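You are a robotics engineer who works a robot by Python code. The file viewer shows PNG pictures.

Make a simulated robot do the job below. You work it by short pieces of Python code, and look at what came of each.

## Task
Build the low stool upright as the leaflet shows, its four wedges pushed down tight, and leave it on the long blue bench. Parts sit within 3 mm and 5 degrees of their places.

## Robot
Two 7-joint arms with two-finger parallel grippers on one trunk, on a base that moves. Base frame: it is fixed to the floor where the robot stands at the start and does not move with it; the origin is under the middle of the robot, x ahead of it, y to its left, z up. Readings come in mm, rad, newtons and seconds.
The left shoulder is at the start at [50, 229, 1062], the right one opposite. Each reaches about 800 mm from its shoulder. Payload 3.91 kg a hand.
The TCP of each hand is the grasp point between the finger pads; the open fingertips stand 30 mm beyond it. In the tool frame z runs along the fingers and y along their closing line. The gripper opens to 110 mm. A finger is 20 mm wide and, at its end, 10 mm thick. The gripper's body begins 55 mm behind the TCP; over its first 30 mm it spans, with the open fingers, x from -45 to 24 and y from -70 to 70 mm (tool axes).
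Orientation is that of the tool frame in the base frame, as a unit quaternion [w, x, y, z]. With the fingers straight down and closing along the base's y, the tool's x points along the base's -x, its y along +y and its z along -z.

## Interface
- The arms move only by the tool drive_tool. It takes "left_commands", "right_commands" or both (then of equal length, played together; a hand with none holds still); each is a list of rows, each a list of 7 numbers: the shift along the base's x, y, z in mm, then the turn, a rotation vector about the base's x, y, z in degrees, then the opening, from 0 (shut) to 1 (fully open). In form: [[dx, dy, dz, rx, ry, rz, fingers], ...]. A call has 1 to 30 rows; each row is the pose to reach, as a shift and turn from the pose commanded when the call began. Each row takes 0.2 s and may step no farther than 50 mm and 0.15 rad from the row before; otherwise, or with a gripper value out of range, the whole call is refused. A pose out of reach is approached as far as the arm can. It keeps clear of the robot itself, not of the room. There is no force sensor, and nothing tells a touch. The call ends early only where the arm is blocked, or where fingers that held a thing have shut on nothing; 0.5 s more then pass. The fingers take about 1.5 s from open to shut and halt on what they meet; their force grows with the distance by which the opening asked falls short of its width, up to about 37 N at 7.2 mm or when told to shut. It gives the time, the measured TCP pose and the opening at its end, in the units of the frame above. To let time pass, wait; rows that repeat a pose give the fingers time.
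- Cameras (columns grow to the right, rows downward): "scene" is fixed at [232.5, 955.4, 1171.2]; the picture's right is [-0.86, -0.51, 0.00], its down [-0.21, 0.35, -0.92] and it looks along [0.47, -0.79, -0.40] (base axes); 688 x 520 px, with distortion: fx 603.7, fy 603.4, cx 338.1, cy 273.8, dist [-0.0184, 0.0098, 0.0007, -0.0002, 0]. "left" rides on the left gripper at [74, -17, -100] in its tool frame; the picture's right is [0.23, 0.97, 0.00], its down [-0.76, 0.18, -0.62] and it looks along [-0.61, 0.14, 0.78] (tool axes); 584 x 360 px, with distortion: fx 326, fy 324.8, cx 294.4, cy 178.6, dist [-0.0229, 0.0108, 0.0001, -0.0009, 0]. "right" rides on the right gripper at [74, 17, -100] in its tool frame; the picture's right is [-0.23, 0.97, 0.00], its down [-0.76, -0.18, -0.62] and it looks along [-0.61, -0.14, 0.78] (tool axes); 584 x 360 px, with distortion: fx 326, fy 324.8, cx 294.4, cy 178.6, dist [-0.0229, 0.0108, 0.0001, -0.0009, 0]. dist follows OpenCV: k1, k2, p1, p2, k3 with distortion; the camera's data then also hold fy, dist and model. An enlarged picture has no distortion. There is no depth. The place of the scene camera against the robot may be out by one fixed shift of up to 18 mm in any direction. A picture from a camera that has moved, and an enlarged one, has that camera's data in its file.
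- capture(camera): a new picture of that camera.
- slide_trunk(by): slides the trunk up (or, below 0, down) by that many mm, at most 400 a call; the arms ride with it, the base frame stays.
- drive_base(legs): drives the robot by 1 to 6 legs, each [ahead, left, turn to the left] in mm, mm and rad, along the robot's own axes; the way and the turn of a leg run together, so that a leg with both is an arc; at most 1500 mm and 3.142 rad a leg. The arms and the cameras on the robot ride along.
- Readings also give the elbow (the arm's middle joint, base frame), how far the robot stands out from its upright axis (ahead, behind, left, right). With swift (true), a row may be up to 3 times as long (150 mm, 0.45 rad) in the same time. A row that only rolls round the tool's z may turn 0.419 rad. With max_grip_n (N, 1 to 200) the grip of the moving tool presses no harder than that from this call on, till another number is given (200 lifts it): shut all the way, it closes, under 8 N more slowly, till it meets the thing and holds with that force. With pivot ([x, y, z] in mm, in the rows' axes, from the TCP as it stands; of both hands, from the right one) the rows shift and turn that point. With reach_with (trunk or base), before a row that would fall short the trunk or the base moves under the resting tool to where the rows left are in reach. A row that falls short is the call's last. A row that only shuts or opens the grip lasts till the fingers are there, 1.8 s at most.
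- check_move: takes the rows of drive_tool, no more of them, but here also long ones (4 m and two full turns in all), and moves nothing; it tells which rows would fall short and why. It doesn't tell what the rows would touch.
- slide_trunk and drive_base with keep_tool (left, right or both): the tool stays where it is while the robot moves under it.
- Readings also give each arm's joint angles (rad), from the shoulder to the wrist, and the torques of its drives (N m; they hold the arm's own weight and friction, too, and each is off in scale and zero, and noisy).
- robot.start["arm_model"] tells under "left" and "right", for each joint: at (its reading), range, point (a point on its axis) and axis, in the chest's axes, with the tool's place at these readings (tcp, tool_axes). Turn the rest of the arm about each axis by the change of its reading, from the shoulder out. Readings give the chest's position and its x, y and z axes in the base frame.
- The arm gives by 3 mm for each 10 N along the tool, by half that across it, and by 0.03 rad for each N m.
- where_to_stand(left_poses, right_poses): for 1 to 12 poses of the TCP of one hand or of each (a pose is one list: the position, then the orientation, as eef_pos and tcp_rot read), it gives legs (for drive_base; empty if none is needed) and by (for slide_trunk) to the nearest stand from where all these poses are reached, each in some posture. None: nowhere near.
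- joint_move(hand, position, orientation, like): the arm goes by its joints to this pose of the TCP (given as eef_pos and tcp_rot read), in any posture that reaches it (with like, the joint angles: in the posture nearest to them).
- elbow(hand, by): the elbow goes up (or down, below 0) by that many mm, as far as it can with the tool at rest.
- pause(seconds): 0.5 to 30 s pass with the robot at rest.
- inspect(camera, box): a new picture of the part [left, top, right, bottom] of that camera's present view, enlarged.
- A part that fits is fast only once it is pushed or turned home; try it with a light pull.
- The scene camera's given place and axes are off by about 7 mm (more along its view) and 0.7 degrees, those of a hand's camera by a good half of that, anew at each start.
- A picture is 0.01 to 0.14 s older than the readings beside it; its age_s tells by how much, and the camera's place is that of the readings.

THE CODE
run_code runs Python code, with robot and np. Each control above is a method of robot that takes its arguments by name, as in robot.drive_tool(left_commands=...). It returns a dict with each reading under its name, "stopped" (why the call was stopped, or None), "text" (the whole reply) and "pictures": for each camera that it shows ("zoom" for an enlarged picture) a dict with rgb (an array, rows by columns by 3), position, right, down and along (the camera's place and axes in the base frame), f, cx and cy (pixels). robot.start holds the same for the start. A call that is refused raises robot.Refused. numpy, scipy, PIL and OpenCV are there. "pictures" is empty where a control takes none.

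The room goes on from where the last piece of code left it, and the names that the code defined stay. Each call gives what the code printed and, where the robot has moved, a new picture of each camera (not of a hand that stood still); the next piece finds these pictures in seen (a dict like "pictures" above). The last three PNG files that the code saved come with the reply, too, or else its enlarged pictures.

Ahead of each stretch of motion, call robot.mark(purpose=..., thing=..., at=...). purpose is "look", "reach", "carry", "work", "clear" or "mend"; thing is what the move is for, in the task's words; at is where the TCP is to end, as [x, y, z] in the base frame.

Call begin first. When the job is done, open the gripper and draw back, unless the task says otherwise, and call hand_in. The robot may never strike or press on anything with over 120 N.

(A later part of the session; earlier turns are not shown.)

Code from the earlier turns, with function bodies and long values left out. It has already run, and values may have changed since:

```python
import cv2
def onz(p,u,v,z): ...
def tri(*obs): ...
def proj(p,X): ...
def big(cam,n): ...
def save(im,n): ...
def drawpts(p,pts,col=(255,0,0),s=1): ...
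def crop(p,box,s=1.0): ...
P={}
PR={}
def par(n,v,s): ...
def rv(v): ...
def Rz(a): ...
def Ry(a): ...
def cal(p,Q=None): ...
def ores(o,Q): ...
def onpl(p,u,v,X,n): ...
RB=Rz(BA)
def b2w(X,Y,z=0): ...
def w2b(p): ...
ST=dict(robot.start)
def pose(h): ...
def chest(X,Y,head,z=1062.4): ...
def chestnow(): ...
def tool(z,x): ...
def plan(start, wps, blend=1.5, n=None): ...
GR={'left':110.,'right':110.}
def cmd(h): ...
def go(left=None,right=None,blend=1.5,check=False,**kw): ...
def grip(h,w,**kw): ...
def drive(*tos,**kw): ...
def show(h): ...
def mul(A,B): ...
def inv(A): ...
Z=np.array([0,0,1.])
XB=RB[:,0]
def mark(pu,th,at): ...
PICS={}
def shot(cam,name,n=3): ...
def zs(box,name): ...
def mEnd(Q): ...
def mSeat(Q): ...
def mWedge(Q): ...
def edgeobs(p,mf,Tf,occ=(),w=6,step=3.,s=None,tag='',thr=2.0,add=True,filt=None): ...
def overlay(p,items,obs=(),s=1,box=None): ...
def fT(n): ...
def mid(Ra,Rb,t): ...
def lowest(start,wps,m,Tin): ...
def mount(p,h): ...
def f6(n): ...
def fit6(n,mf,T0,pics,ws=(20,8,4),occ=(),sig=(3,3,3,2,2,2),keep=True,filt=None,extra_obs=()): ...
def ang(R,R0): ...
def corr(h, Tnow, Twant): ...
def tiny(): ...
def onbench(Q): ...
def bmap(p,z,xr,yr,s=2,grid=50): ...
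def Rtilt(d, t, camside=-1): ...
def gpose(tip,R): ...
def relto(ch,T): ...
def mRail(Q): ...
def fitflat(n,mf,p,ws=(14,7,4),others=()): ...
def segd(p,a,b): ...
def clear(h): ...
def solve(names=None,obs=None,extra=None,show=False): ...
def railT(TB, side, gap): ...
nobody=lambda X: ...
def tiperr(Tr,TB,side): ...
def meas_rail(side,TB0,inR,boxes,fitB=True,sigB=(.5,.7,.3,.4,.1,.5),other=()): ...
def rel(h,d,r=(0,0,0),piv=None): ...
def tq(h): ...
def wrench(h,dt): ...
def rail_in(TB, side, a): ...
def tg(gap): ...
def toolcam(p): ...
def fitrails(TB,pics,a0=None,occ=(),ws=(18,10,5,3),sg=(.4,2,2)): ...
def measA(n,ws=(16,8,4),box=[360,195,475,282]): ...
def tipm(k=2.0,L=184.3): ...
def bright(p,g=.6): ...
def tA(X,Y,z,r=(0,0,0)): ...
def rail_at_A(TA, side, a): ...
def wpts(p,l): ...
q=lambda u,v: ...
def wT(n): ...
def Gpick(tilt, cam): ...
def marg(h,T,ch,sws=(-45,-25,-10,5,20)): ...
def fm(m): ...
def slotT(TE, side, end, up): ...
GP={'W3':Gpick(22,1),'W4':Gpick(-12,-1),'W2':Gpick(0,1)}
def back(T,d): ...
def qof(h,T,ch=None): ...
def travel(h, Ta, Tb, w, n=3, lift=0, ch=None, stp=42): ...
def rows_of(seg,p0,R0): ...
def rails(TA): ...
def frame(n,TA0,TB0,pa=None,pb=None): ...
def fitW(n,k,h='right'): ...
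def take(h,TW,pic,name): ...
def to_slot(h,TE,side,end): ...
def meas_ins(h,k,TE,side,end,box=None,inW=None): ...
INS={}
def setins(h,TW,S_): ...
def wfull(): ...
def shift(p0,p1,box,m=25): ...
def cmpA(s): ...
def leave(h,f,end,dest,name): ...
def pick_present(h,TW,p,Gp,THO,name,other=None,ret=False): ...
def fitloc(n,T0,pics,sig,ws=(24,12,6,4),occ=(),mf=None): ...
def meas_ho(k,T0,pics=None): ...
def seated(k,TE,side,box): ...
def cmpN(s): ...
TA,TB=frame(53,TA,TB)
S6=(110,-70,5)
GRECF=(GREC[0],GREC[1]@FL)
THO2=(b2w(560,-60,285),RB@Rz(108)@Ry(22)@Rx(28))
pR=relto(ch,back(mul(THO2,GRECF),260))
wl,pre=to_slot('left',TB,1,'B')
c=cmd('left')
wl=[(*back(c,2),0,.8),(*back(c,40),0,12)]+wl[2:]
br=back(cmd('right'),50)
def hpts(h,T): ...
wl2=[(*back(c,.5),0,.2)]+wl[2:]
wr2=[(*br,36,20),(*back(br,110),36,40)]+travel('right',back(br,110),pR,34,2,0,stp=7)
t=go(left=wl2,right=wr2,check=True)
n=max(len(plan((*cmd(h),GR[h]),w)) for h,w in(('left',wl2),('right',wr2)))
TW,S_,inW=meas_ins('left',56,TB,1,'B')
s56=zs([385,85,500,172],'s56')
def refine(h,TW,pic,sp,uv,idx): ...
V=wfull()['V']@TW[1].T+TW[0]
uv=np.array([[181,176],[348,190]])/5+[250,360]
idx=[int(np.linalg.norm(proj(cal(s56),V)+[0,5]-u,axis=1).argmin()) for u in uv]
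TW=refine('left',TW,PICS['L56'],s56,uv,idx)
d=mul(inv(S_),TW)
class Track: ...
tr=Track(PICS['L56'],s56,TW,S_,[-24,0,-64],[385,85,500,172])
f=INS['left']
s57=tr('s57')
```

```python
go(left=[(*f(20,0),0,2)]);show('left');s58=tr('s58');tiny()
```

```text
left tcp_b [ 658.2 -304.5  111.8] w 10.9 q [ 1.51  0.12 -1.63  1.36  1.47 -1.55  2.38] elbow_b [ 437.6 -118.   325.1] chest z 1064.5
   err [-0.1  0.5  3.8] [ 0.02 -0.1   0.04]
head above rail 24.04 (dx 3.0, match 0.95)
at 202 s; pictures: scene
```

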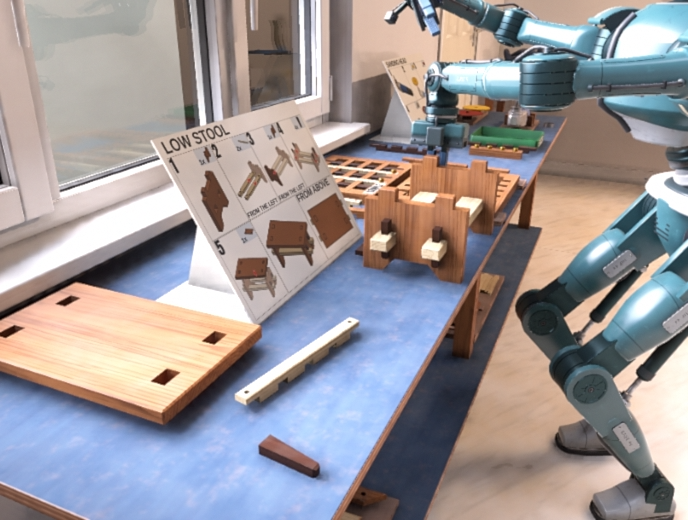

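```python
go(left=[(*f(27,0),0,3)]);s59=tr('s59');r_=shift(s58,s59,[220,408,335,470]);r2=shift(s58,s59,[150,285,480,370]);print('tenon',r_,'hand',r2)
assert r_[1]<-1.5 and abs(r_[1]-r2[1])<2.5
go(left=[(*f(23,0),0,3)],blend=.5)
mark('clear','third wedge',f(130,12)[0]);grip('left',34)
go(left=[(*f(75,6),34,18)])
def seatedH(h,k,TE,side,end):
    p=shot(h,h[0].upper()+str(k));Tr=rail_at_A(TE,side,[-.2,0,0,0,0]) if end=='A' else railT(TE,side,-.2);T0=slotT(TE,side,end,24)
    par(p['id'],[0]*6,[1.2,1.2,1.2,.15,.15,.15])
    for w in(16,8,4):
        e1=edgeobs(p,mEnd,lambda Q:TE,[(mRail(P),Tr),(mWedge(P),T0)],w=w,add=False);e2=edgeobs(p,mRail,lambda Q:Tr,[(mEnd(P),TE),(mWedge(P),T0)],w=w,add=False,filt=lambda X:(abs(X[:,0])>140)&(abs(X[:,0])<182))
        solve([p['id']],[e for e in(e1,e2) if e])
    PR[p['id']]=(P[p['id']].copy(),np.array([.02]*3+[.005]*3))
    T,eo=fitloc('_w',T0,[p],(2,.02,.4,.1,1,.05),ws=(10,6,4),occ=[(mRail(P),Tr),(mEnd(P),TE)]);print('head above rail',round(-mul(inv(slotT(TE,side,end,0)),T)[0][0],2))
    save(overlay(bright(p),[(mWedge(P),T),(mRail(P),Tr),(mEnd(P),TE)],[e1,e2,eo[0]],1.6,[650,0,1150,450]),'a.png')
seatedH('left',60,TB,1,'B')
```

```text
head above rail 26.05 (dx 0.9, match 0.95)
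tenon (-0.55, -4.38, 0.88) hand (-2.19, -5.78, 0.97)
left width 33.6
_w [ 0.01  0.   -0.12  0.02  0.46 -0.01] [(32, 0.83)]
head above rail 23.99
at 206 s; pictures: scene, left, a.png
```

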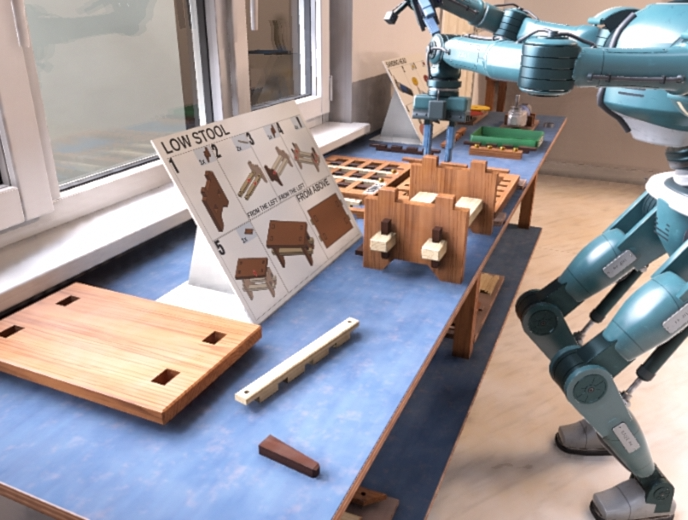

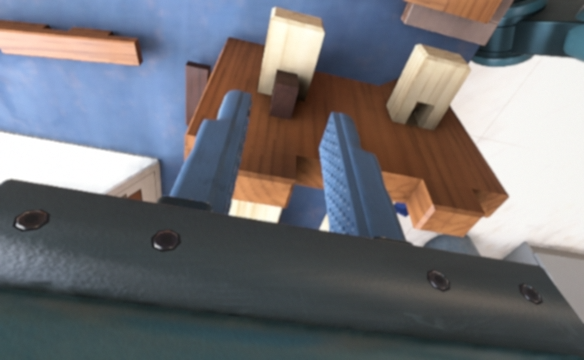

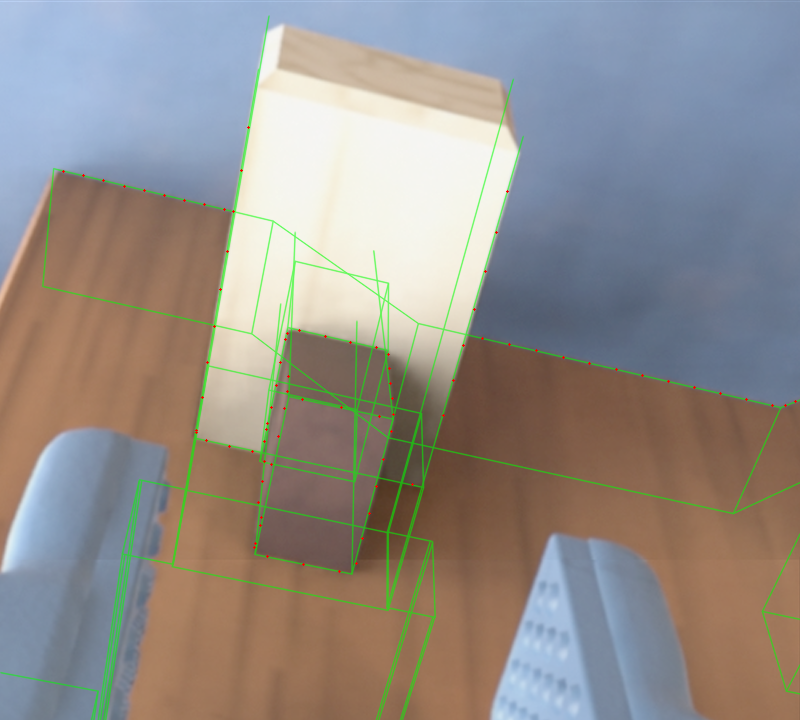

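```python
ch=chest(*S6);gW=mul(wT('W1')(P),GP['W1']);pL=relto(ch,(gW[0]+140*Z-30*XB,gW[1]));pR=relto(ch,back(mul(THO2,GRECF),40));print(w2b(pL[0]),w2b(pR[0]))
u=f(165,12);tl_=travel('left',u,pL,36,4,55);wl=[(*u,34)]+tl_;wr=[(*back(cmd('right'),1),34,.4)]+travel('right',cmd('right'),pR,34,2,stp=40)
wr[0]=(*back(cmd('right'),1),34,.12)
n=max(len(plan((*cmd(h),GR[h]),w)) for h,w in(('left',wl),('right',wr)))
pl_=plan((*cmd('left'),34),wl,n=n);d=[round(np.linalg.norm(hpts('left',a_)[:,None]-hpts('right',b_)[None],axis=2).min()) for a_,b_ in zip(pl_,plan((*cmd('right'),34),wr,n=n))];print(min(d))
def stooldist(h,pl,top=150):
    return [round(np.linalg.norm(np.maximum(0,np.maximum(np.array([522,-290,0])-V,V-np.array([704,-9,top]))),axis=1).min()) for V in[(hpts(h,T)-[0,0,P['zb'][0]])@RB for T in pl]]
print(stooldist('left',pl_))
t=go(left=wl,right=wr,check=True);print(t);assert t.startswith('every') and min(d)>100 and min(stooldist('left',pl_)[4:])>40
mark('reach','fourth wedge',gW[0])
go(left=wl,right=wr);show('left')
drive(S6)
t=go(left=[(gW[0]+40*Z,gW[1],36),(*gW,36)],check=True);assert t.startswith('every'),t
go(left=[(gW[0]+35*Z-8*XB,gW[1],36,25)]);show('left')
TW,p=fitW('W1',61,'left');save(bright(p,.7)['rgb'],'a.png')
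```

```text
[414.6 184.2 170.8] [ 650.5 -377.5  315.2]
160
[19, 40, 68, 79, 84, 89, 92, 91, 90, 87, 79, 73, 86, 110, 139, 169, 191, 198]
every row is in reach
left tcp_b [412.3 185.6 171.8] w 36.9 q [ 1.39  1.7  -1.58  1.67  1.98 -0.57 -0.53] elbow_b [ 11.3   9.8 352.4] chest z 1064.9
   err [-2.4  1.5  1.1] [-0.01  0.13  0.29]
base [106.4 -65.8   5. ]
left tcp_b [545.6 500.7  63. ] w 36.9 q [ 1.23  1.52 -1.74  1.51  2.36 -0.29 -0.93] elbow_b [145.6 478.3 330.2] chest z 1066.5
   err [-2.1  0.9 -0.7] [ 0.02  0.05 -0.12]
_W61 [ 0.12  0.26 -0.    0.   -0.   -0.05] | pic shifts [-0.02  0.06 -0.01 -0.   -0.   -0.02] | n,med [(50, 0.01)]
at 216 s; pictures: scene, right, left, a.png
```

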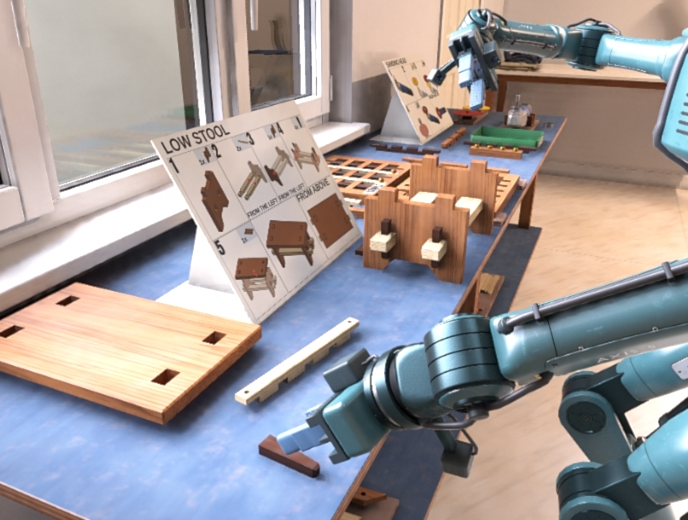

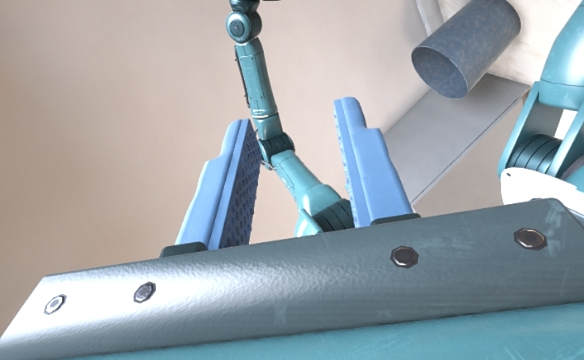

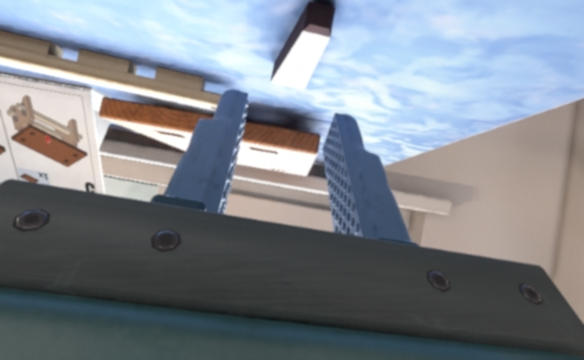

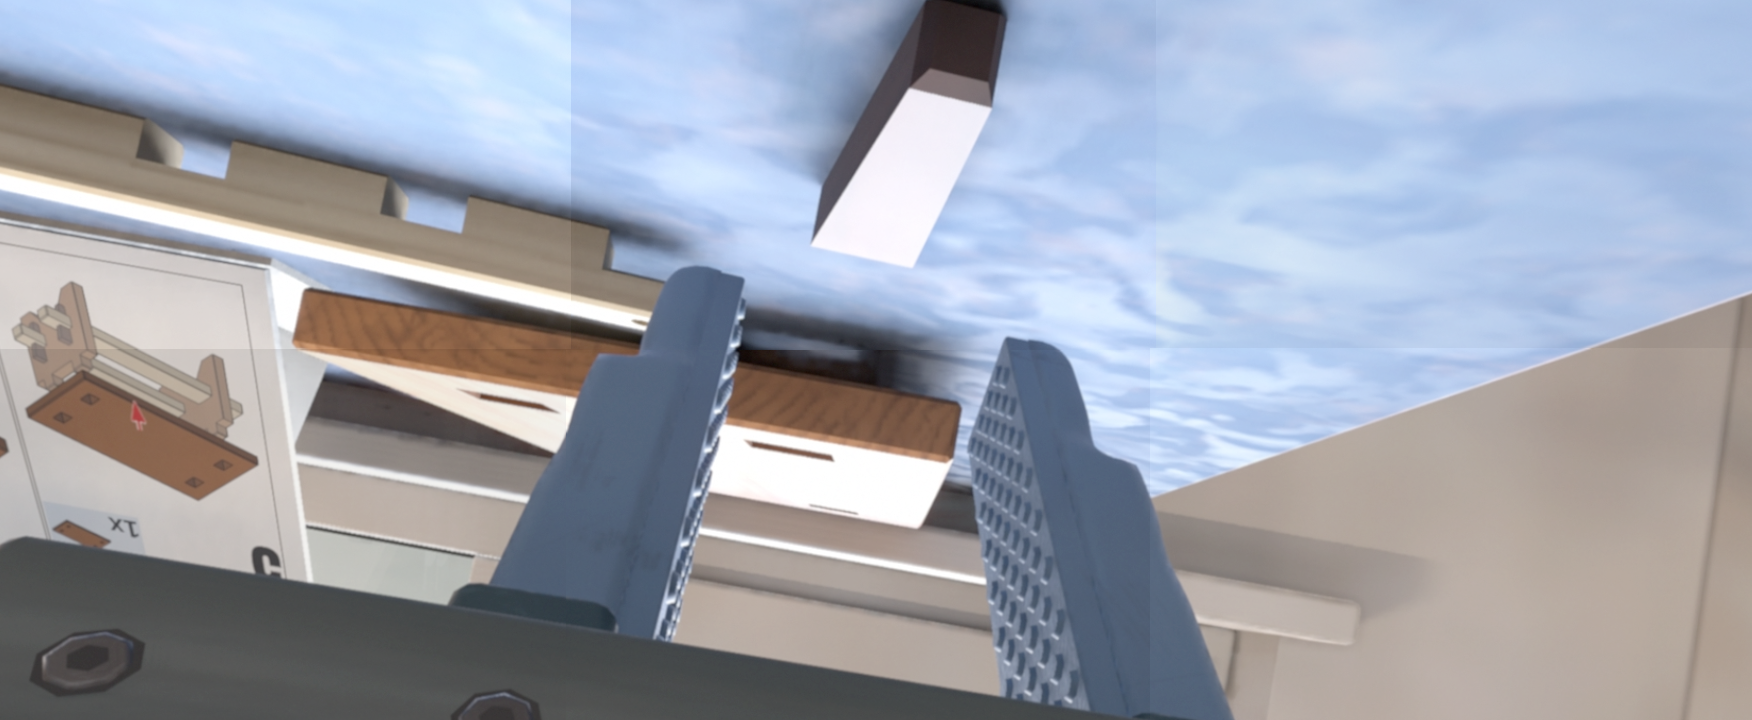

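```python
def zh_(h,box,name):
    p=robot.inspect(camera=h,box=box)['pictures']['zoom'];p['cam']=h;p['st']={k:v for k,v in ST.items() if k not in('pictures','arm_model')};PICS[name]=p;return p
u0=zh_('left',[235,85,332,145],'u0')
g=mul(TW,GP['W1']);g=(g[0]+.6*Z+1*XB,g[1])
go(left=[(*g,36,10)]);show('left')
u1=zh_('left',[235,105,332,165],'u1')
grip('left',0)
u2=zh_('left',[160,90,257,150],'u2');u3=zh_('left',[85,80,182,140],'u3')
fl2=lambda p:bright(p,.5)['rgb']
save(cv2.resize(np.vstack([np.hstack([fl2(u0),fl2(u1)]),np.hstack([fl2(u3),fl2(u2)])]),None,fx=1.5,fy=1.5,interpolation=cv2.INTER_CUBIC),'a.png')
```

```text
left tcp_b [557.3 500.   27.5] w 36.9 q [ 1.09  1.44 -1.68  1.42  2.61 -0.25 -1.18] elbow_b [165.  475.6 317. ] chest z 1066.4
   err [ 0.6 -0.1 -1.8] [0.07 0.04 0.08]
left width 0.0
at 218 s; pictures: scene, left, a.png
```

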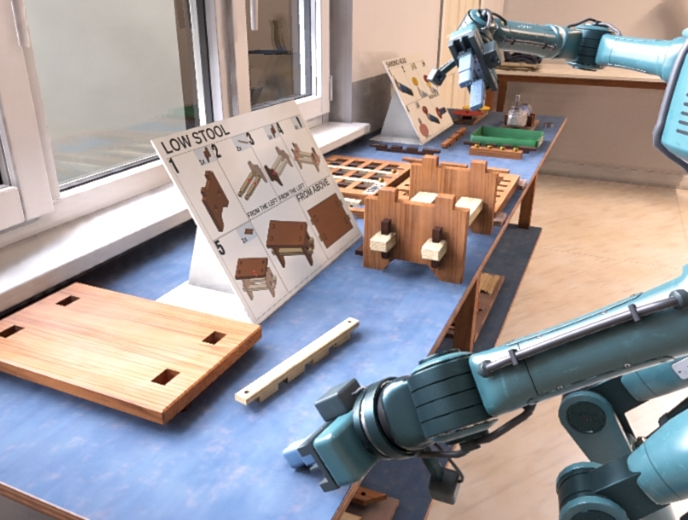

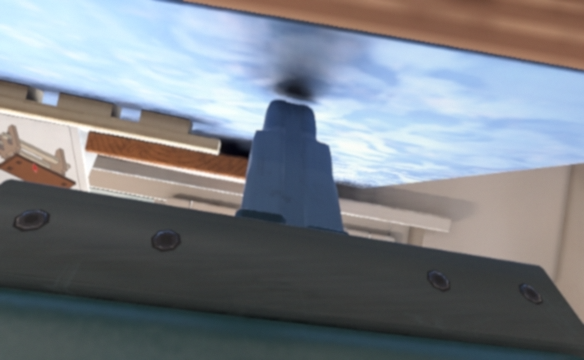

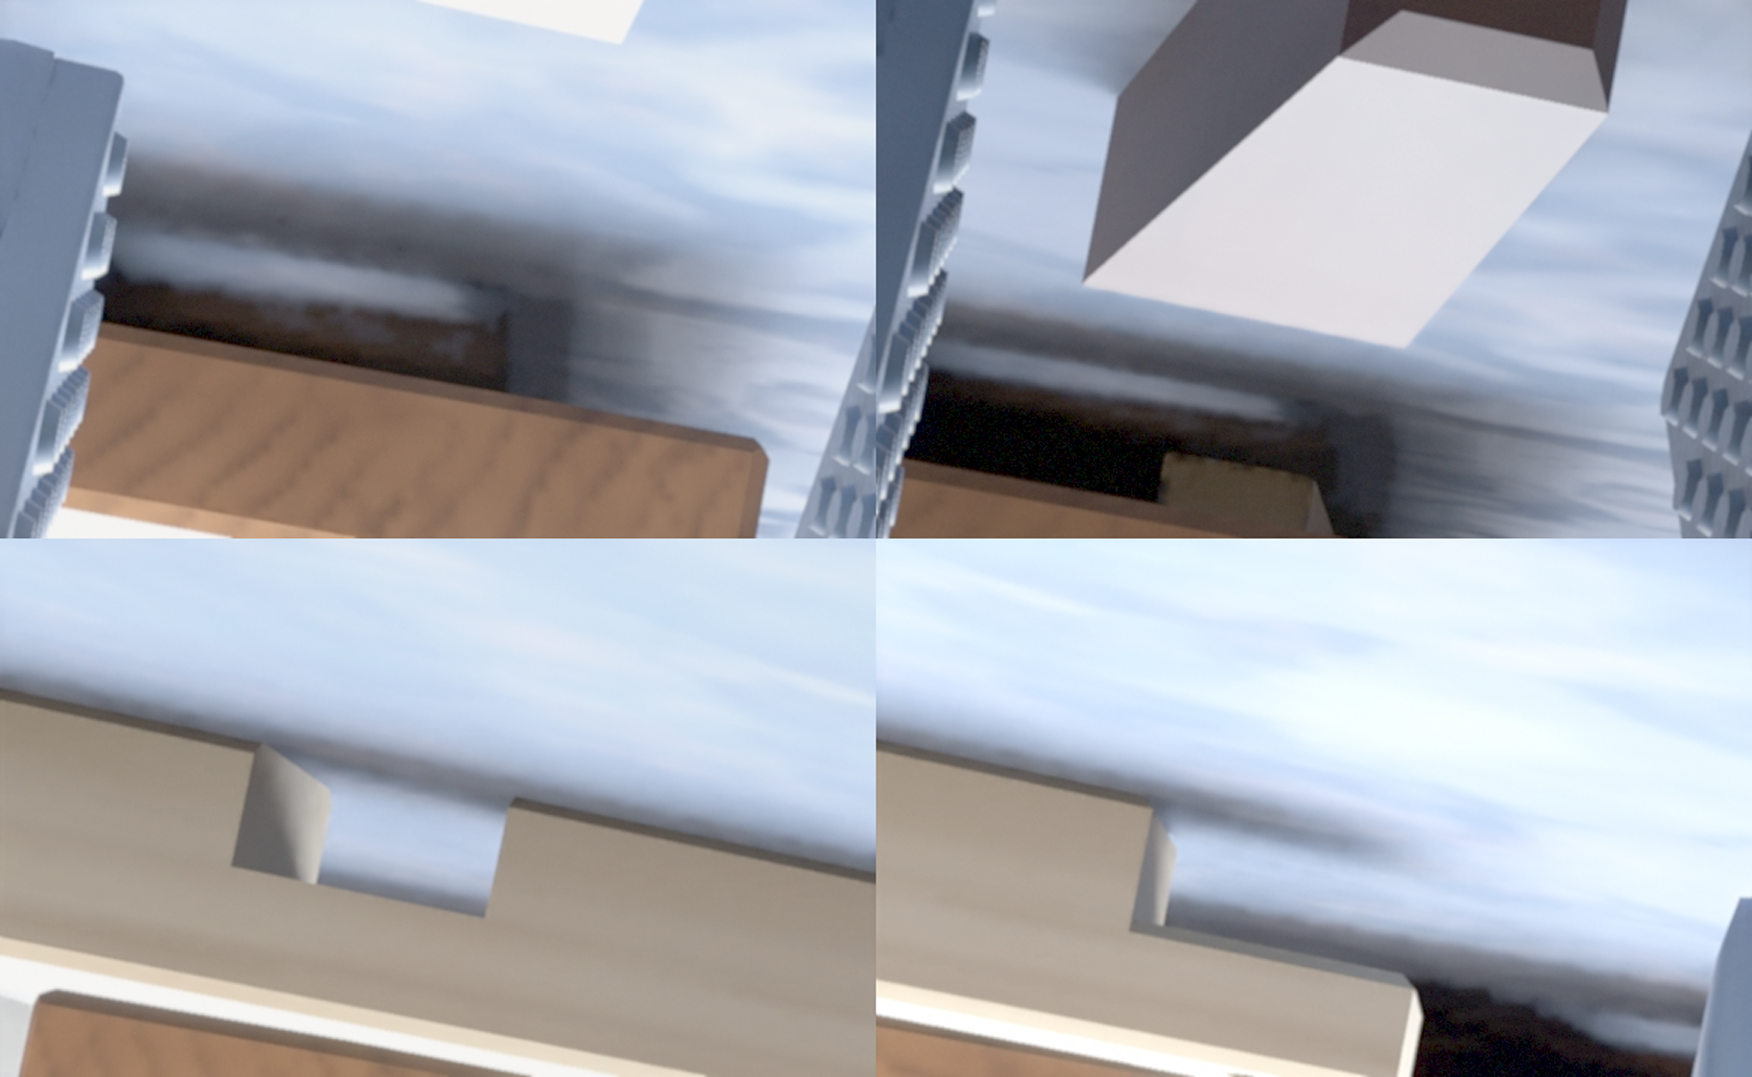

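```python
print(ST['text'])
SB2=big('scene',3);SB2['cam']='scene';save(cv2.resize(SB2['rgb'],None,fx=.85,fy=.85,interpolation=cv2.INTER_AREA),'a.png')
L62=shot('left','L62');save(bright(L62,.7)['rgb'],'b.png')
```

```text
time: 218.1
left_eef_pos: [499.5, 557.7, 747.0]
left_tcp_rot: [0.422, 0.025, 0.906, -0.011]
left_grip_width: 0.0
left_joint angles: [1.091, 1.44, -1.677, 1.417, 2.613, -0.251, -1.18]
left_joint torques: [8.96, 6.01, 6.7, -0.43, 0.22, 0.37, 0.07]
left_elbow: [112.2, 490.7, 1036.4]
right_eef_pos: [562.9, -46.1, 1033.7]
right_tcp_rot: [-0.502, 0.838, -0.052, -0.207]
right_grip_width: 36.4
right_joint angles: [1.618, 0.915, -1.487, 1.761, -0.552, 0.995, 0.911]
right_joint torques: [13.63, -0.45, 3.22, -1.04, 0.62, -0.26, -0.07]
right_elbow: [451.2, -458.8, 1076.1]
left joints allow a turn about the tool's z of: [1.92, -4.363]
trunk travel left (down, up): [-285.0, 218.0]
robot x, y, heading: [112.9, -53.6, 0.197]
stands out: [543.0, 295.0, 614.0, 527.0]
chest position: [114.4, -50.9, 1066.4]
chest axes: [[0.9817, 0.1904, 0.0], [-0.1904, 0.9817, 0.0], [0.0, 0.0, 1.0]]
at 218 s; pictures: a.png, b.png
```

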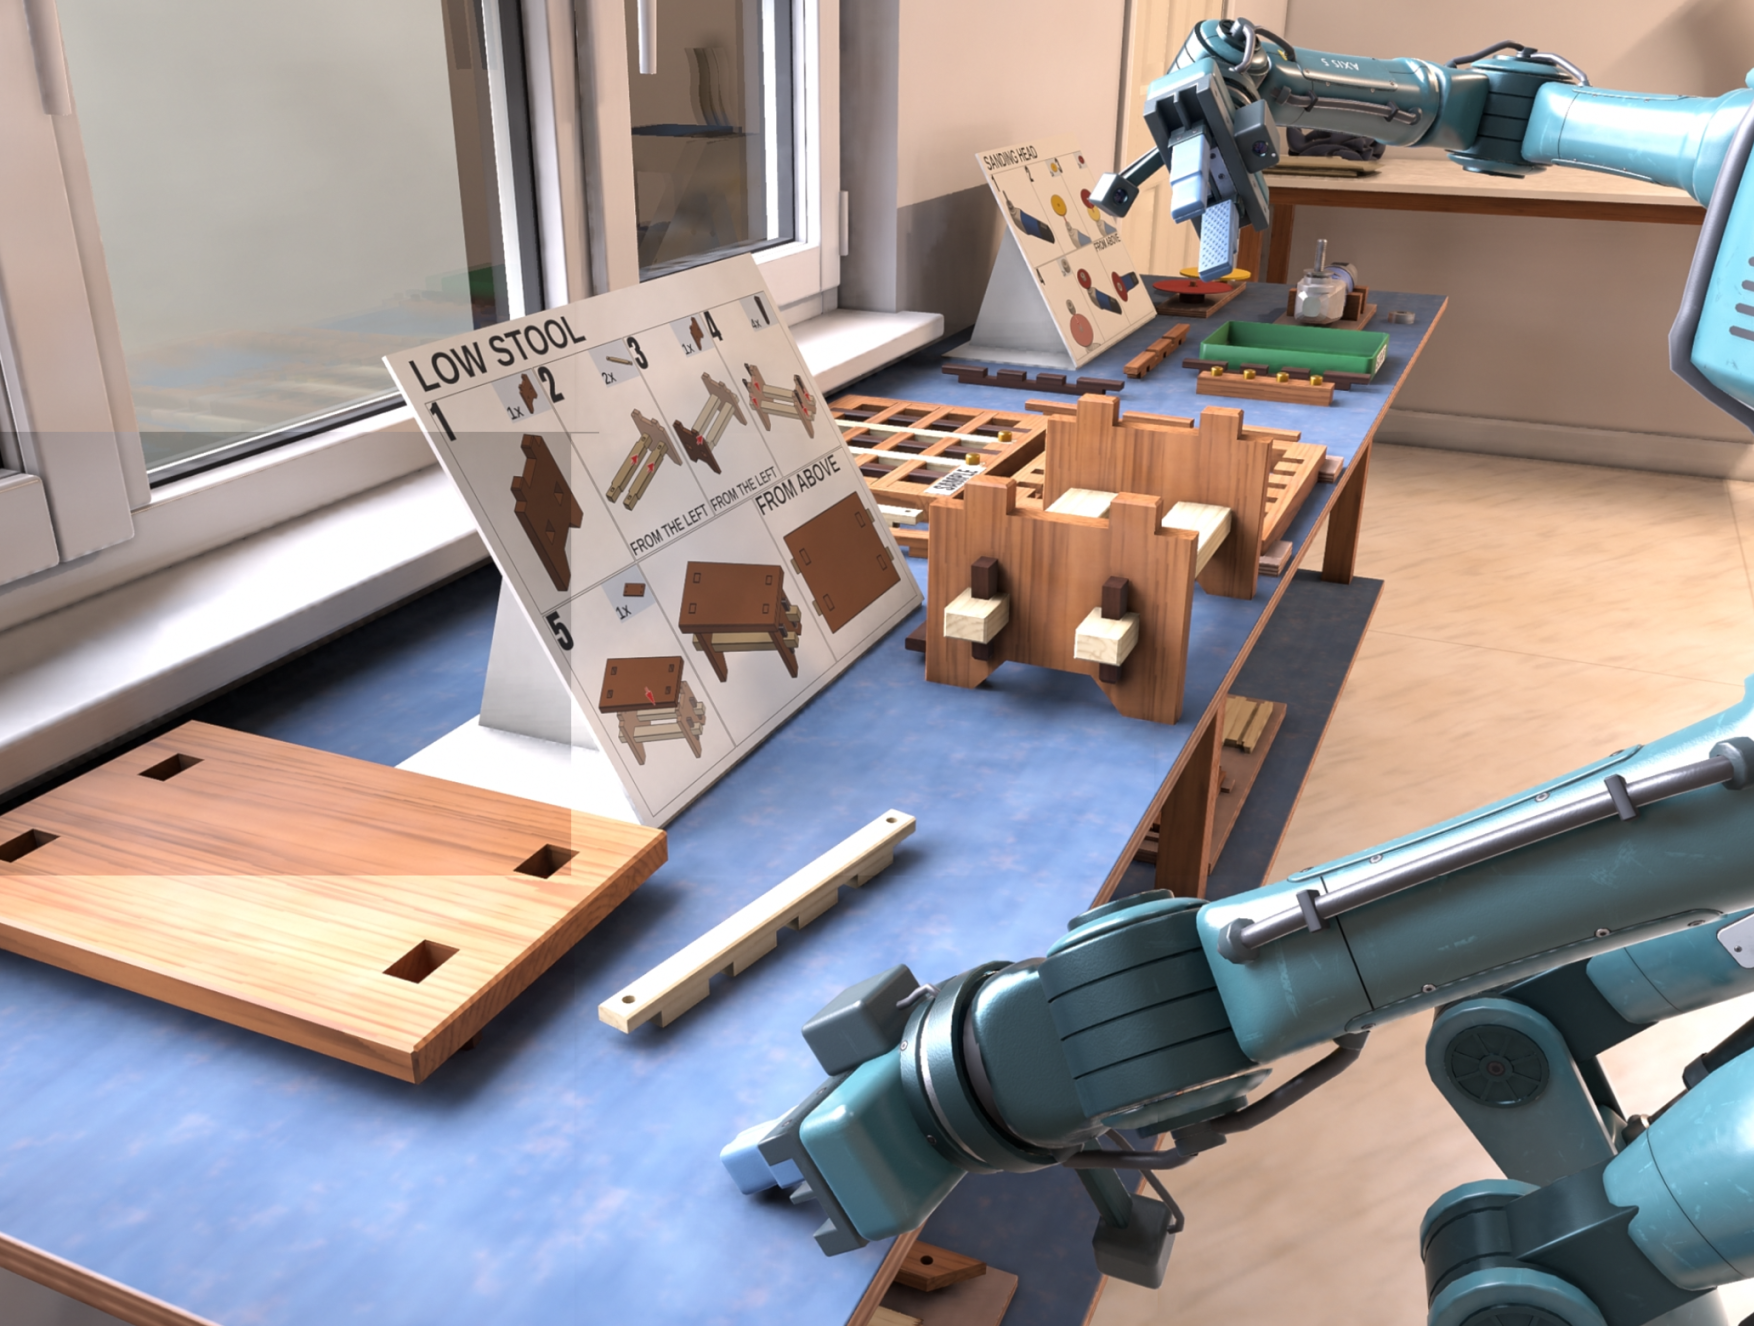

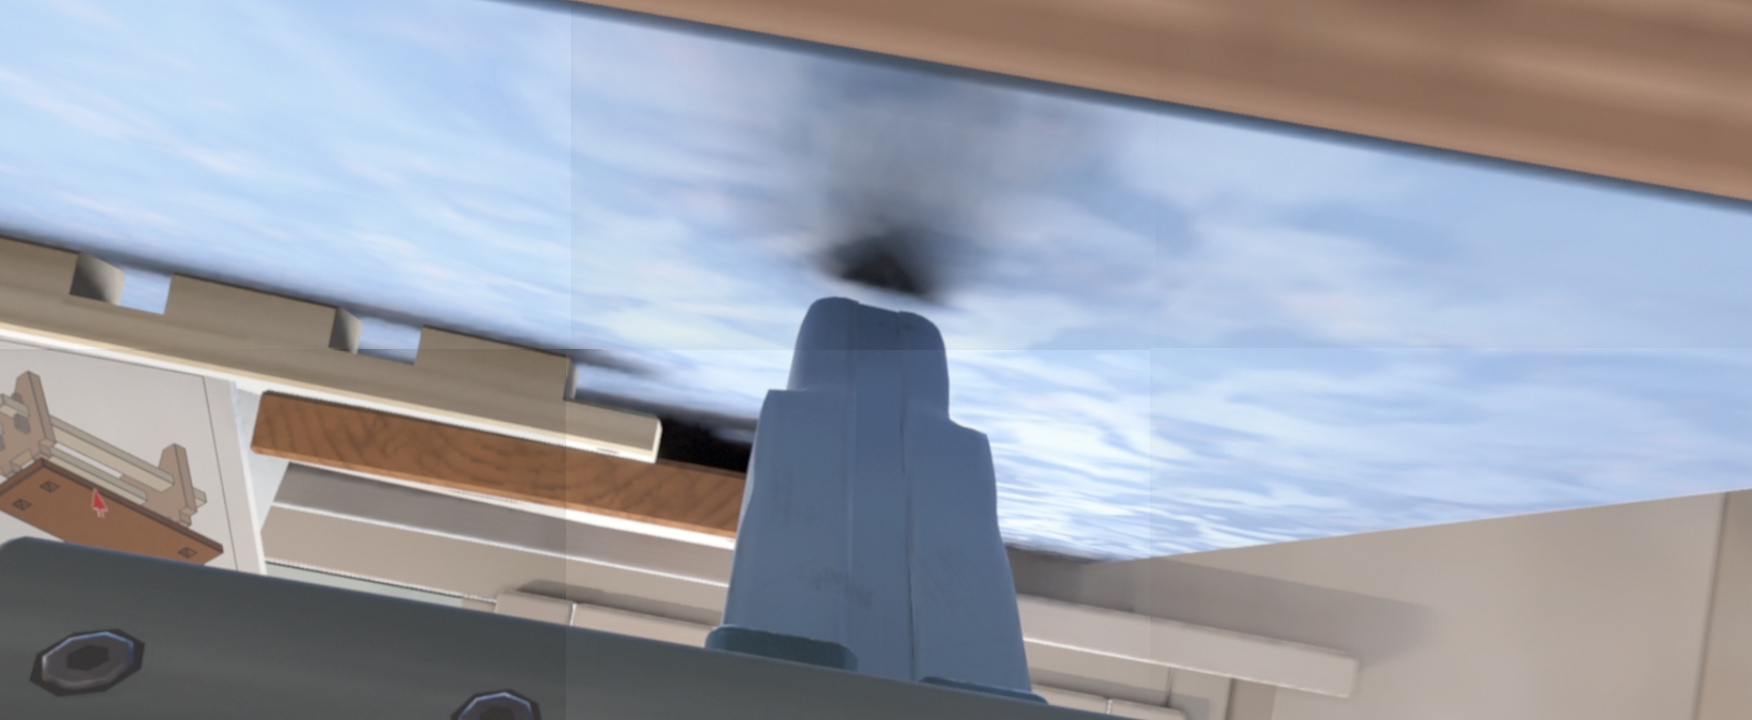

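```python
mark('mend','fourth wedge',cmd('left')[0])
grip('left',60)
s63=zs([130,365,245,452],'s63');u4=zh_('left',[235,125,332,185],'u4')
save(np.hstack([crop(bright(s63,.5),[200,170,450,360],3.2)['rgb'],cv2.resize(bright(u4,.45)['rgb'],(989,608),interpolation=cv2.INTER_CUBIC)]),'a.png')
```

```text
left width 60.4
at 219 s; pictures: scene, left, a.png
```

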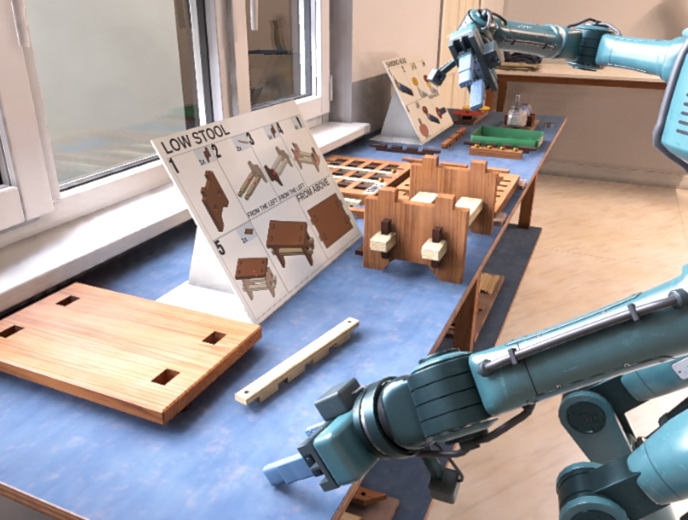

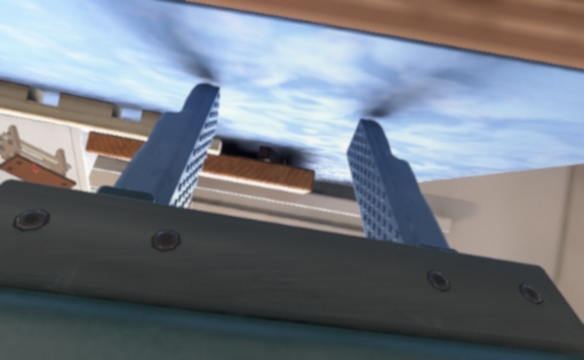

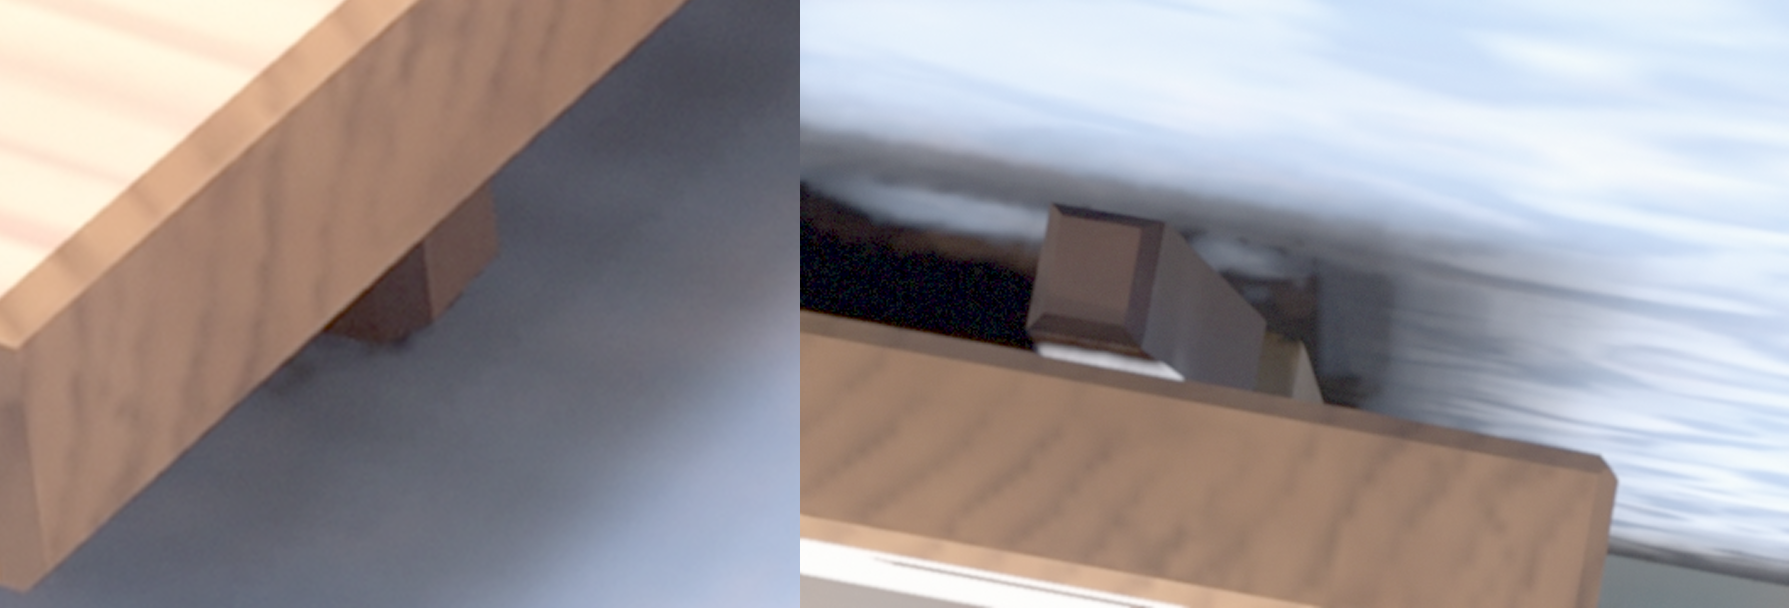

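```python
TS=fT('Sp')(P);print('seat',w2b(TS[0]),P['seat'])
L64=shot('left','L64');par('_pL64',[0]*6,[1.2,1.2,1.2,.15,.15,.15])
# tie the left camera to the seat's near face
sc=lambda u,v:(u*584/989,v*u4['rgb'].shape[0]/608)
u4['id']='_pL64';u1['id']='_pL64'
L_,W_,T_=P['seat'][:3]
o=({k:v for k,v in u4.items() if k not in('rgb','st')},lambda Q:np.array([[-L_,W_-2,-T_+2]])@TS[1].T+TS[0],np.array([sc(1598-800,476)]),.3,'')
print(proj(cal(u4),o[1](P)),o[2]);solve(['_pL64'],[o]);print(P['_pL64'])
c4=cal(u4);c63=cal(s63);q63=lambda u,v:(200+u/3.2,170+v/3.2);zb=P['zb'][0]
print('tip bottom corner, scene',w2b(onz(c63,*q63(392,345),zb)),w2b(onz(c63,*q63(325,330),zb)))
X,e=tri((c63,*q63(392,345)),(c4,*sc(1166-800,222)));print('tri',w2b(X),e)
print('tip face corner',w2b(tri((c63,*q63(434,321)),(c4,*sc(1143-800,233)))[0]))
for Xh in(790,795,800):print('head corner',w2b(onpl(c4,*sc(1267-800,322),b2w(Xh,0),XB)))
for Xh in(790,800,820,840):print('batten',w2b(onpl(c4,*sc(1301-800,339),b2w(Xh,0),XB)),w2b(onpl(cal(u1),(1165-876)/1.5,451/1.5,b2w(Xh,0),XB)),w2b(onpl(cal(u1),(1314-876)/1.5,477/1.5,b2w(Xh,0),XB)))
save(overlay(bright(L64,.45),[(mSeat(P),TS)],[],2.2,[220,350,1000,620]),'a.png')
```

```text
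seat [893.5 413.4  34.7] [169.3 104.2  18.7 119.6 140.   34.8  65.1]
[[455.9 283.2]] [[471.2 281.1]]
[-1.6  0.2  0.1 -0.  -0.1 -0. ]
tip bottom corner, scene [733.9 473.2   0. ] [738.6 473.7   0. ]
tri [733.6 473.2   0.8] [0.6, 0.6]
tip face corner [731.3 471.6   2.3]
head corner [790.  479.6   2.5]
head corner [795.  479.3   2. ]
head corner [800.  478.9   1.5]
batten [790.  483.6   3.7] [790.  463.9   3.9] [790.  482.5   3.8]
batten [800.  483.    2.7] [800.  462.8   2.8] [800.  481.9   2.7]
batten [820.  481.8   0.6] [820.  460.5   0.7] [820.  480.7   0.6]
batten [840.  480.7  -1.5] [840.  458.2  -1.4] [840.  479.4  -1.5]
at 219 s; pictures: a.png
```

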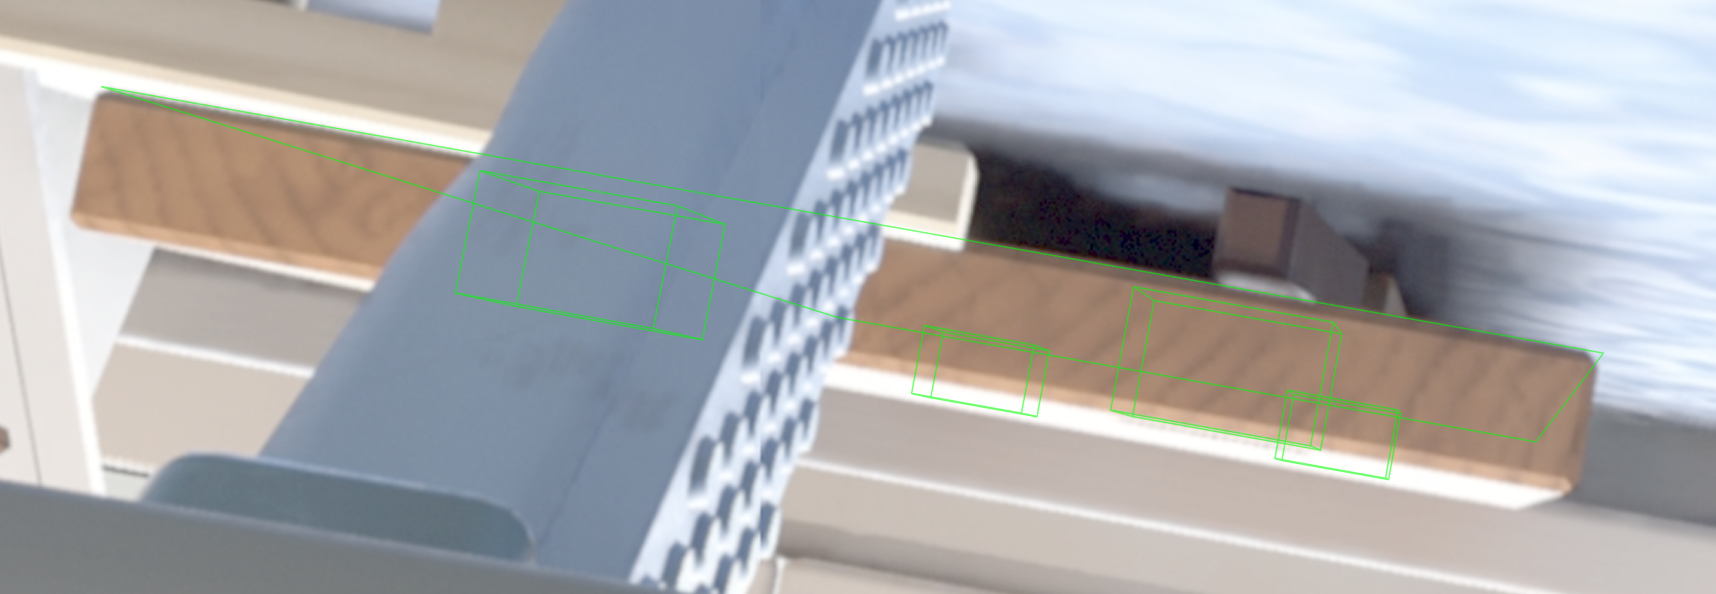

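```python
S7=(200,-25,-17);ch=chest(*S7);L_,W_,T_=P['seat'][:3]
GH=gpose([-(L_+P['seat'][4])/2,50,-19.5],tool([0,0,-1],[0,-1,0]))
def seatT(Xf,Yf,yaw,tilt,zf=0):
    # far bottom edge's middle at Xf,Yf,zf
    R=RB@Rz(yaw)@Ry(tilt);return b2w(Xf,Yf,zf)-R@[L_-1,0,-T_],R
def seat_by_hand(Xh,Yh,yaw,tilt):
    T=seatT(0,0,yaw,tilt);d=b2w(Xh,Yh)-(T[0]+T[1]@[-154.5,50,-9]);d[2]=0;return T[0]+d,T[1]
pv=b2w(972,413,16);D=RB@Ry(10.2)@RB.T
K=[TS,(pv+D@(TS[0]-pv),D@TS[1]),seatT(1060,413.5,0,17)]+[seat_by_hand(752-14*k,463+34*k,31*k,17) for k in(.25,.5,.75,1)]
TSf=(b2w(586,549,T_),RB@Rz(30));fe=w2b(TSf[0]+TSf[1]@[L_-1,0,-T_]);K+=[seatT(fe[0],fe[1],30,15),TSf]
u=np.array([[x,y,z] for x in np.linspace(-L_,L_,60) for y in np.linspace(-W_,W_,40) for z in(-T_,0)])
BOX={'batL':([805,460,0],[982,483,16]),'batR':([805,344,0],[982,367,16]),'wedge':([729,457,0],[804,480,12]),'strip':([640,330,0],[684,441,20]),'sill':([1090,-1000,31.6],[1150,900,61]),'leaf':([760,-150,0],[955,256,262])}
def sd(T):
    V=(u@T[1].T+T[0]-[0,0,P['zb'][0]])@RB;return {k:round(float(np.linalg.norm(np.maximum(0,np.maximum(np.array(a)-V,V-np.array(b))),axis=1).min())) for k,(a,b) in BOX.items()}
for a_,b_ in zip(K[2:],K[3:]):
    ds=[sd((a_[0]+(b_[0]-a_[0])*t,mid(a_[1],b_[1],t))) for t in np.linspace(0,1,12)];print({k:min(d[k] for d in ds) for k in BOX},w2b(mul(b_,GH)[0]),fm(marg('left',mul(b_,GH),ch)))
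for T in K[:3]:print(w2b(mul(T,GH)[0]),fm(marg('left',mul(T,GH),ch)))
def Gpinch(cam,az=0,depth=64): return gpose([-L_+depth,0,-T_/2],Rz(az)@tool([1,0,0],[0,cam,0]))
TSon=(b2w(613,-149,149),RB@Rz(-90))
for cam in(1,-1):
  for az in(0,15):
    print(cam,az,'pinch',*[fm(marg('left',mul(TSf,Gpinch(cam,az)),chest(*s_),(-70,-45,-25,-10,5))) for s_ in(S7,(20,-130,0))],'place',fm(marg('left',mul(TSon,Gpinch(cam,az)),chest(20,-130,0),(-70,-45,-25,-10,5))))
```

```text
{'batL': 6, 'batR': 8, 'wedge': 62, 'strip': 94, 'sill': 18, 'leaf': 53} [754.  472.2 122.4] 0.21 sw20 [ 1.7  1.2 -2.1  0.8  1.9 -1.7  1.5]
{'batL': 6, 'batR': 11, 'wedge': 61, 'strip': 94, 'sill': 14, 'leaf': 61} [750.3 481.5 122.4] 0.21 sw20 [ 1.7  1.2 -2.1  0.7  1.9 -1.7  1.6]
{'batL': 7, 'batR': 24, 'wedge': 61, 'strip': 94, 'sill': 14, 'leaf': 71} [746.6 490.7 122.4] 0.20 sw20 [ 1.7  1.2 -2.1  0.7  1.9 -1.7  1.7]
{'batL': 11, 'batR': 49, 'wedge': 62, 'strip': 96, 'sill': 14, 'leaf': 84} [742.8 499.9 122.4] 0.20 sw20 [ 1.7  1.2 -2.   0.6  1.9 -1.7  1.8]
{'batL': 8, 'batR': 66, 'wedge': 17, 'strip': 30, 'sill': 15, 'leaf': 100} [443.1 524.3 111.8] 0.19 sw5 [ 1.6  2.3 -1.7  1.8  1.6 -1.7  1.9]
{'batL': 62, 'batR': 163, 'wedge': 27, 'strip': 16, 'sill': 301, 'leaf': 237} [427.1 515.   29.2] 0.02 sw20 [ 1.5  2.4 -2.   2.   1.5 -1.1  1.9]
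[738.8 463.2  45.2] 0.60 sw5 [ 0.6  1.4 -0.8  1.2  1.5 -1.4  1.6]
[747.7 463.2  86. ] 0.35 sw5 [ 1.3  1.3 -1.4  1.   1.6 -1.6  1.6]
[759.7 463.5 122.4] 0.22 sw20 [ 1.8  1.2 -2.1  0.8  1.8 -1.7  1.4]
1 0 pinch -0.55 sw5 [ 2.1  3.1 -2.5  1.9 -2.1 -0.6  1.3] 0.47 sw5 [-0.2  1.1 -0.4  1.4 -1.3 -0.8  0.9] place -0.01 sw-25 [ 1.   0.4 -1.   0.7  2.7 -1.4  3. ]
1 15 pinch 0.04 sw5 [-1.1  0.2  0.4  2.  -1.5 -0.9  0.7] 0.69 sw5 [ 0.1  1.1 -0.6  1.4 -0.9 -1.1  0.7] place -0.07 sw-25 [ 0.9  0.6 -1.   1.2  2.6 -0.9  3. ]
-1 0 pinch -0.55 sw5 [ 2.1  3.1 -2.5  1.9 -2.1 -0.6 -1.9] 0.47 sw5 [-0.2  1.1 -0.4  1.4 -1.3 -0.8 -2.2] place 0.41 sw-45 [ 0.9  0.4 -0.7  0.7  2.3 -1.5 -0.1]
-1 15 pinch 0.04 sw5 [-1.1  0.2  0.4  2.  -1.5 -0.9 -2.4] 0.48 sw5 [ 0.1  1.1 -0.6  1.4 -0.9 -1.1 -2.5] place 0.47 sw-45 [ 0.7  0.5 -0.6  1.2  2.3 -1.   0.1]
at 219 s; pictures: none, as the robot has not moved
```

```python
S7=(200,-25,-22);ch=chest(*S7);gS=mul(TS,GH)
pL=relto(ch,(gS[0]+110*Z-60*XB,gS[1]));print(w2b(pL[0]))
u_=rel('left',[0,0,50]);wl=[(*u_,50,25)]+travel('left',u_,pL,36.5,3,10)
t=go(left=wl,check=True);print(t);assert t.startswith('every')
t=go(left=wl+[(*relto(ch,mul(T,GH)),36.5) for T in K],check=True);print(t)
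print('right hand after',w2b(mul(ch,mul(inv(chestnow()),pose('right')))[0]))
```

```text
[312.7 589.5 159.2]
every row is in reach
every row is in reach
right hand after [ 577.5 -267.1  310.3]
at 219 s; pictures: scene
```

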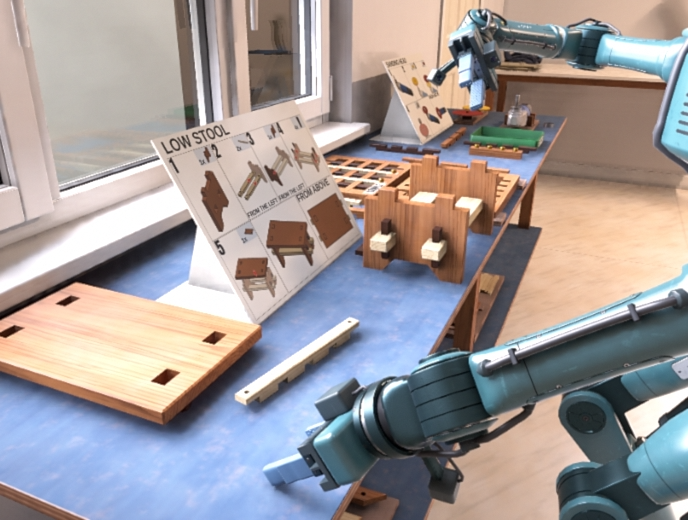

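```python
pL=(b2w(595,488,130),gS[1]);wl=[(*u_,50,25)]+travel('left',u_,pL,36.5,3,10)
t=go(left=wl,check=True);assert t.startswith('every'),t
mark('mend','seat, to free the fourth wedge',gS[0])
go(left=wl);drive(S7,keep_tool='left');show('left')
wl=[(gS[0]+55*Z-10*XB,gS[1],36.5),(gS[0]+32*Z,gS[1],36.5,12)]
t=go(left=wl+[(*mul(T,GH),36.5) for T in K],check=True);print(t)
go(left=wl);show('left')
L65=shot('left','L65');s65=zs([120,320,235,407],'s65')
par('_pL65',[0]*6,[1.2,1.2,1.2,.15,.15,.15])
for w in(16,8,4):e=edgeobs(L65,mSeat,lambda Q:TS,w=w,add=False,filt=lambda X:abs(X[:,1])<80);solve(['_pL65'],[e])
print('tool in seat',mul(inv(TS),toolcam(L65))[0],GH[0],P['_pL65'])
tp=np.array([[x,y,30] for x in(-10,10) for y in(-18.3,18.3,-28.3,28.3)]);Tc=toolcam(L65)
save(overlay(L65,[(mSeat(P),TS)],[e],.7),'a.png');save(drawpts(cal(s65),Tc[0]+tp@Tc[1].T),'b.png')
```

```text
base [198.1 -24.1 -22.2]
left tcp_b [595.9 488.3 130.3] w 38.0 q [ 1.74  2.16 -1.71  1.79  1.48 -1.59  1.6 ] elbow_b [295.4 476.1 316.6] chest z 1064.0
every row is in reach
left tcp_b [737.4 464.3  75.6] w 38.0 q [ 1.67  1.66 -1.92  1.33  1.62 -1.33  1.63] elbow_b [447.  461.8 340.6] chest z 1064.0
   err [-1.4  1.  -1.6] [-0.07  0.25 -0.14]
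tool in seat [-155.6   51.1   39.3] [-154.7   50.    10.5] [ 0.7 -0.5  1.7 -0.1 -0.   0. ]
at 229 s; pictures: scene, right, left, a.png, b.png
```

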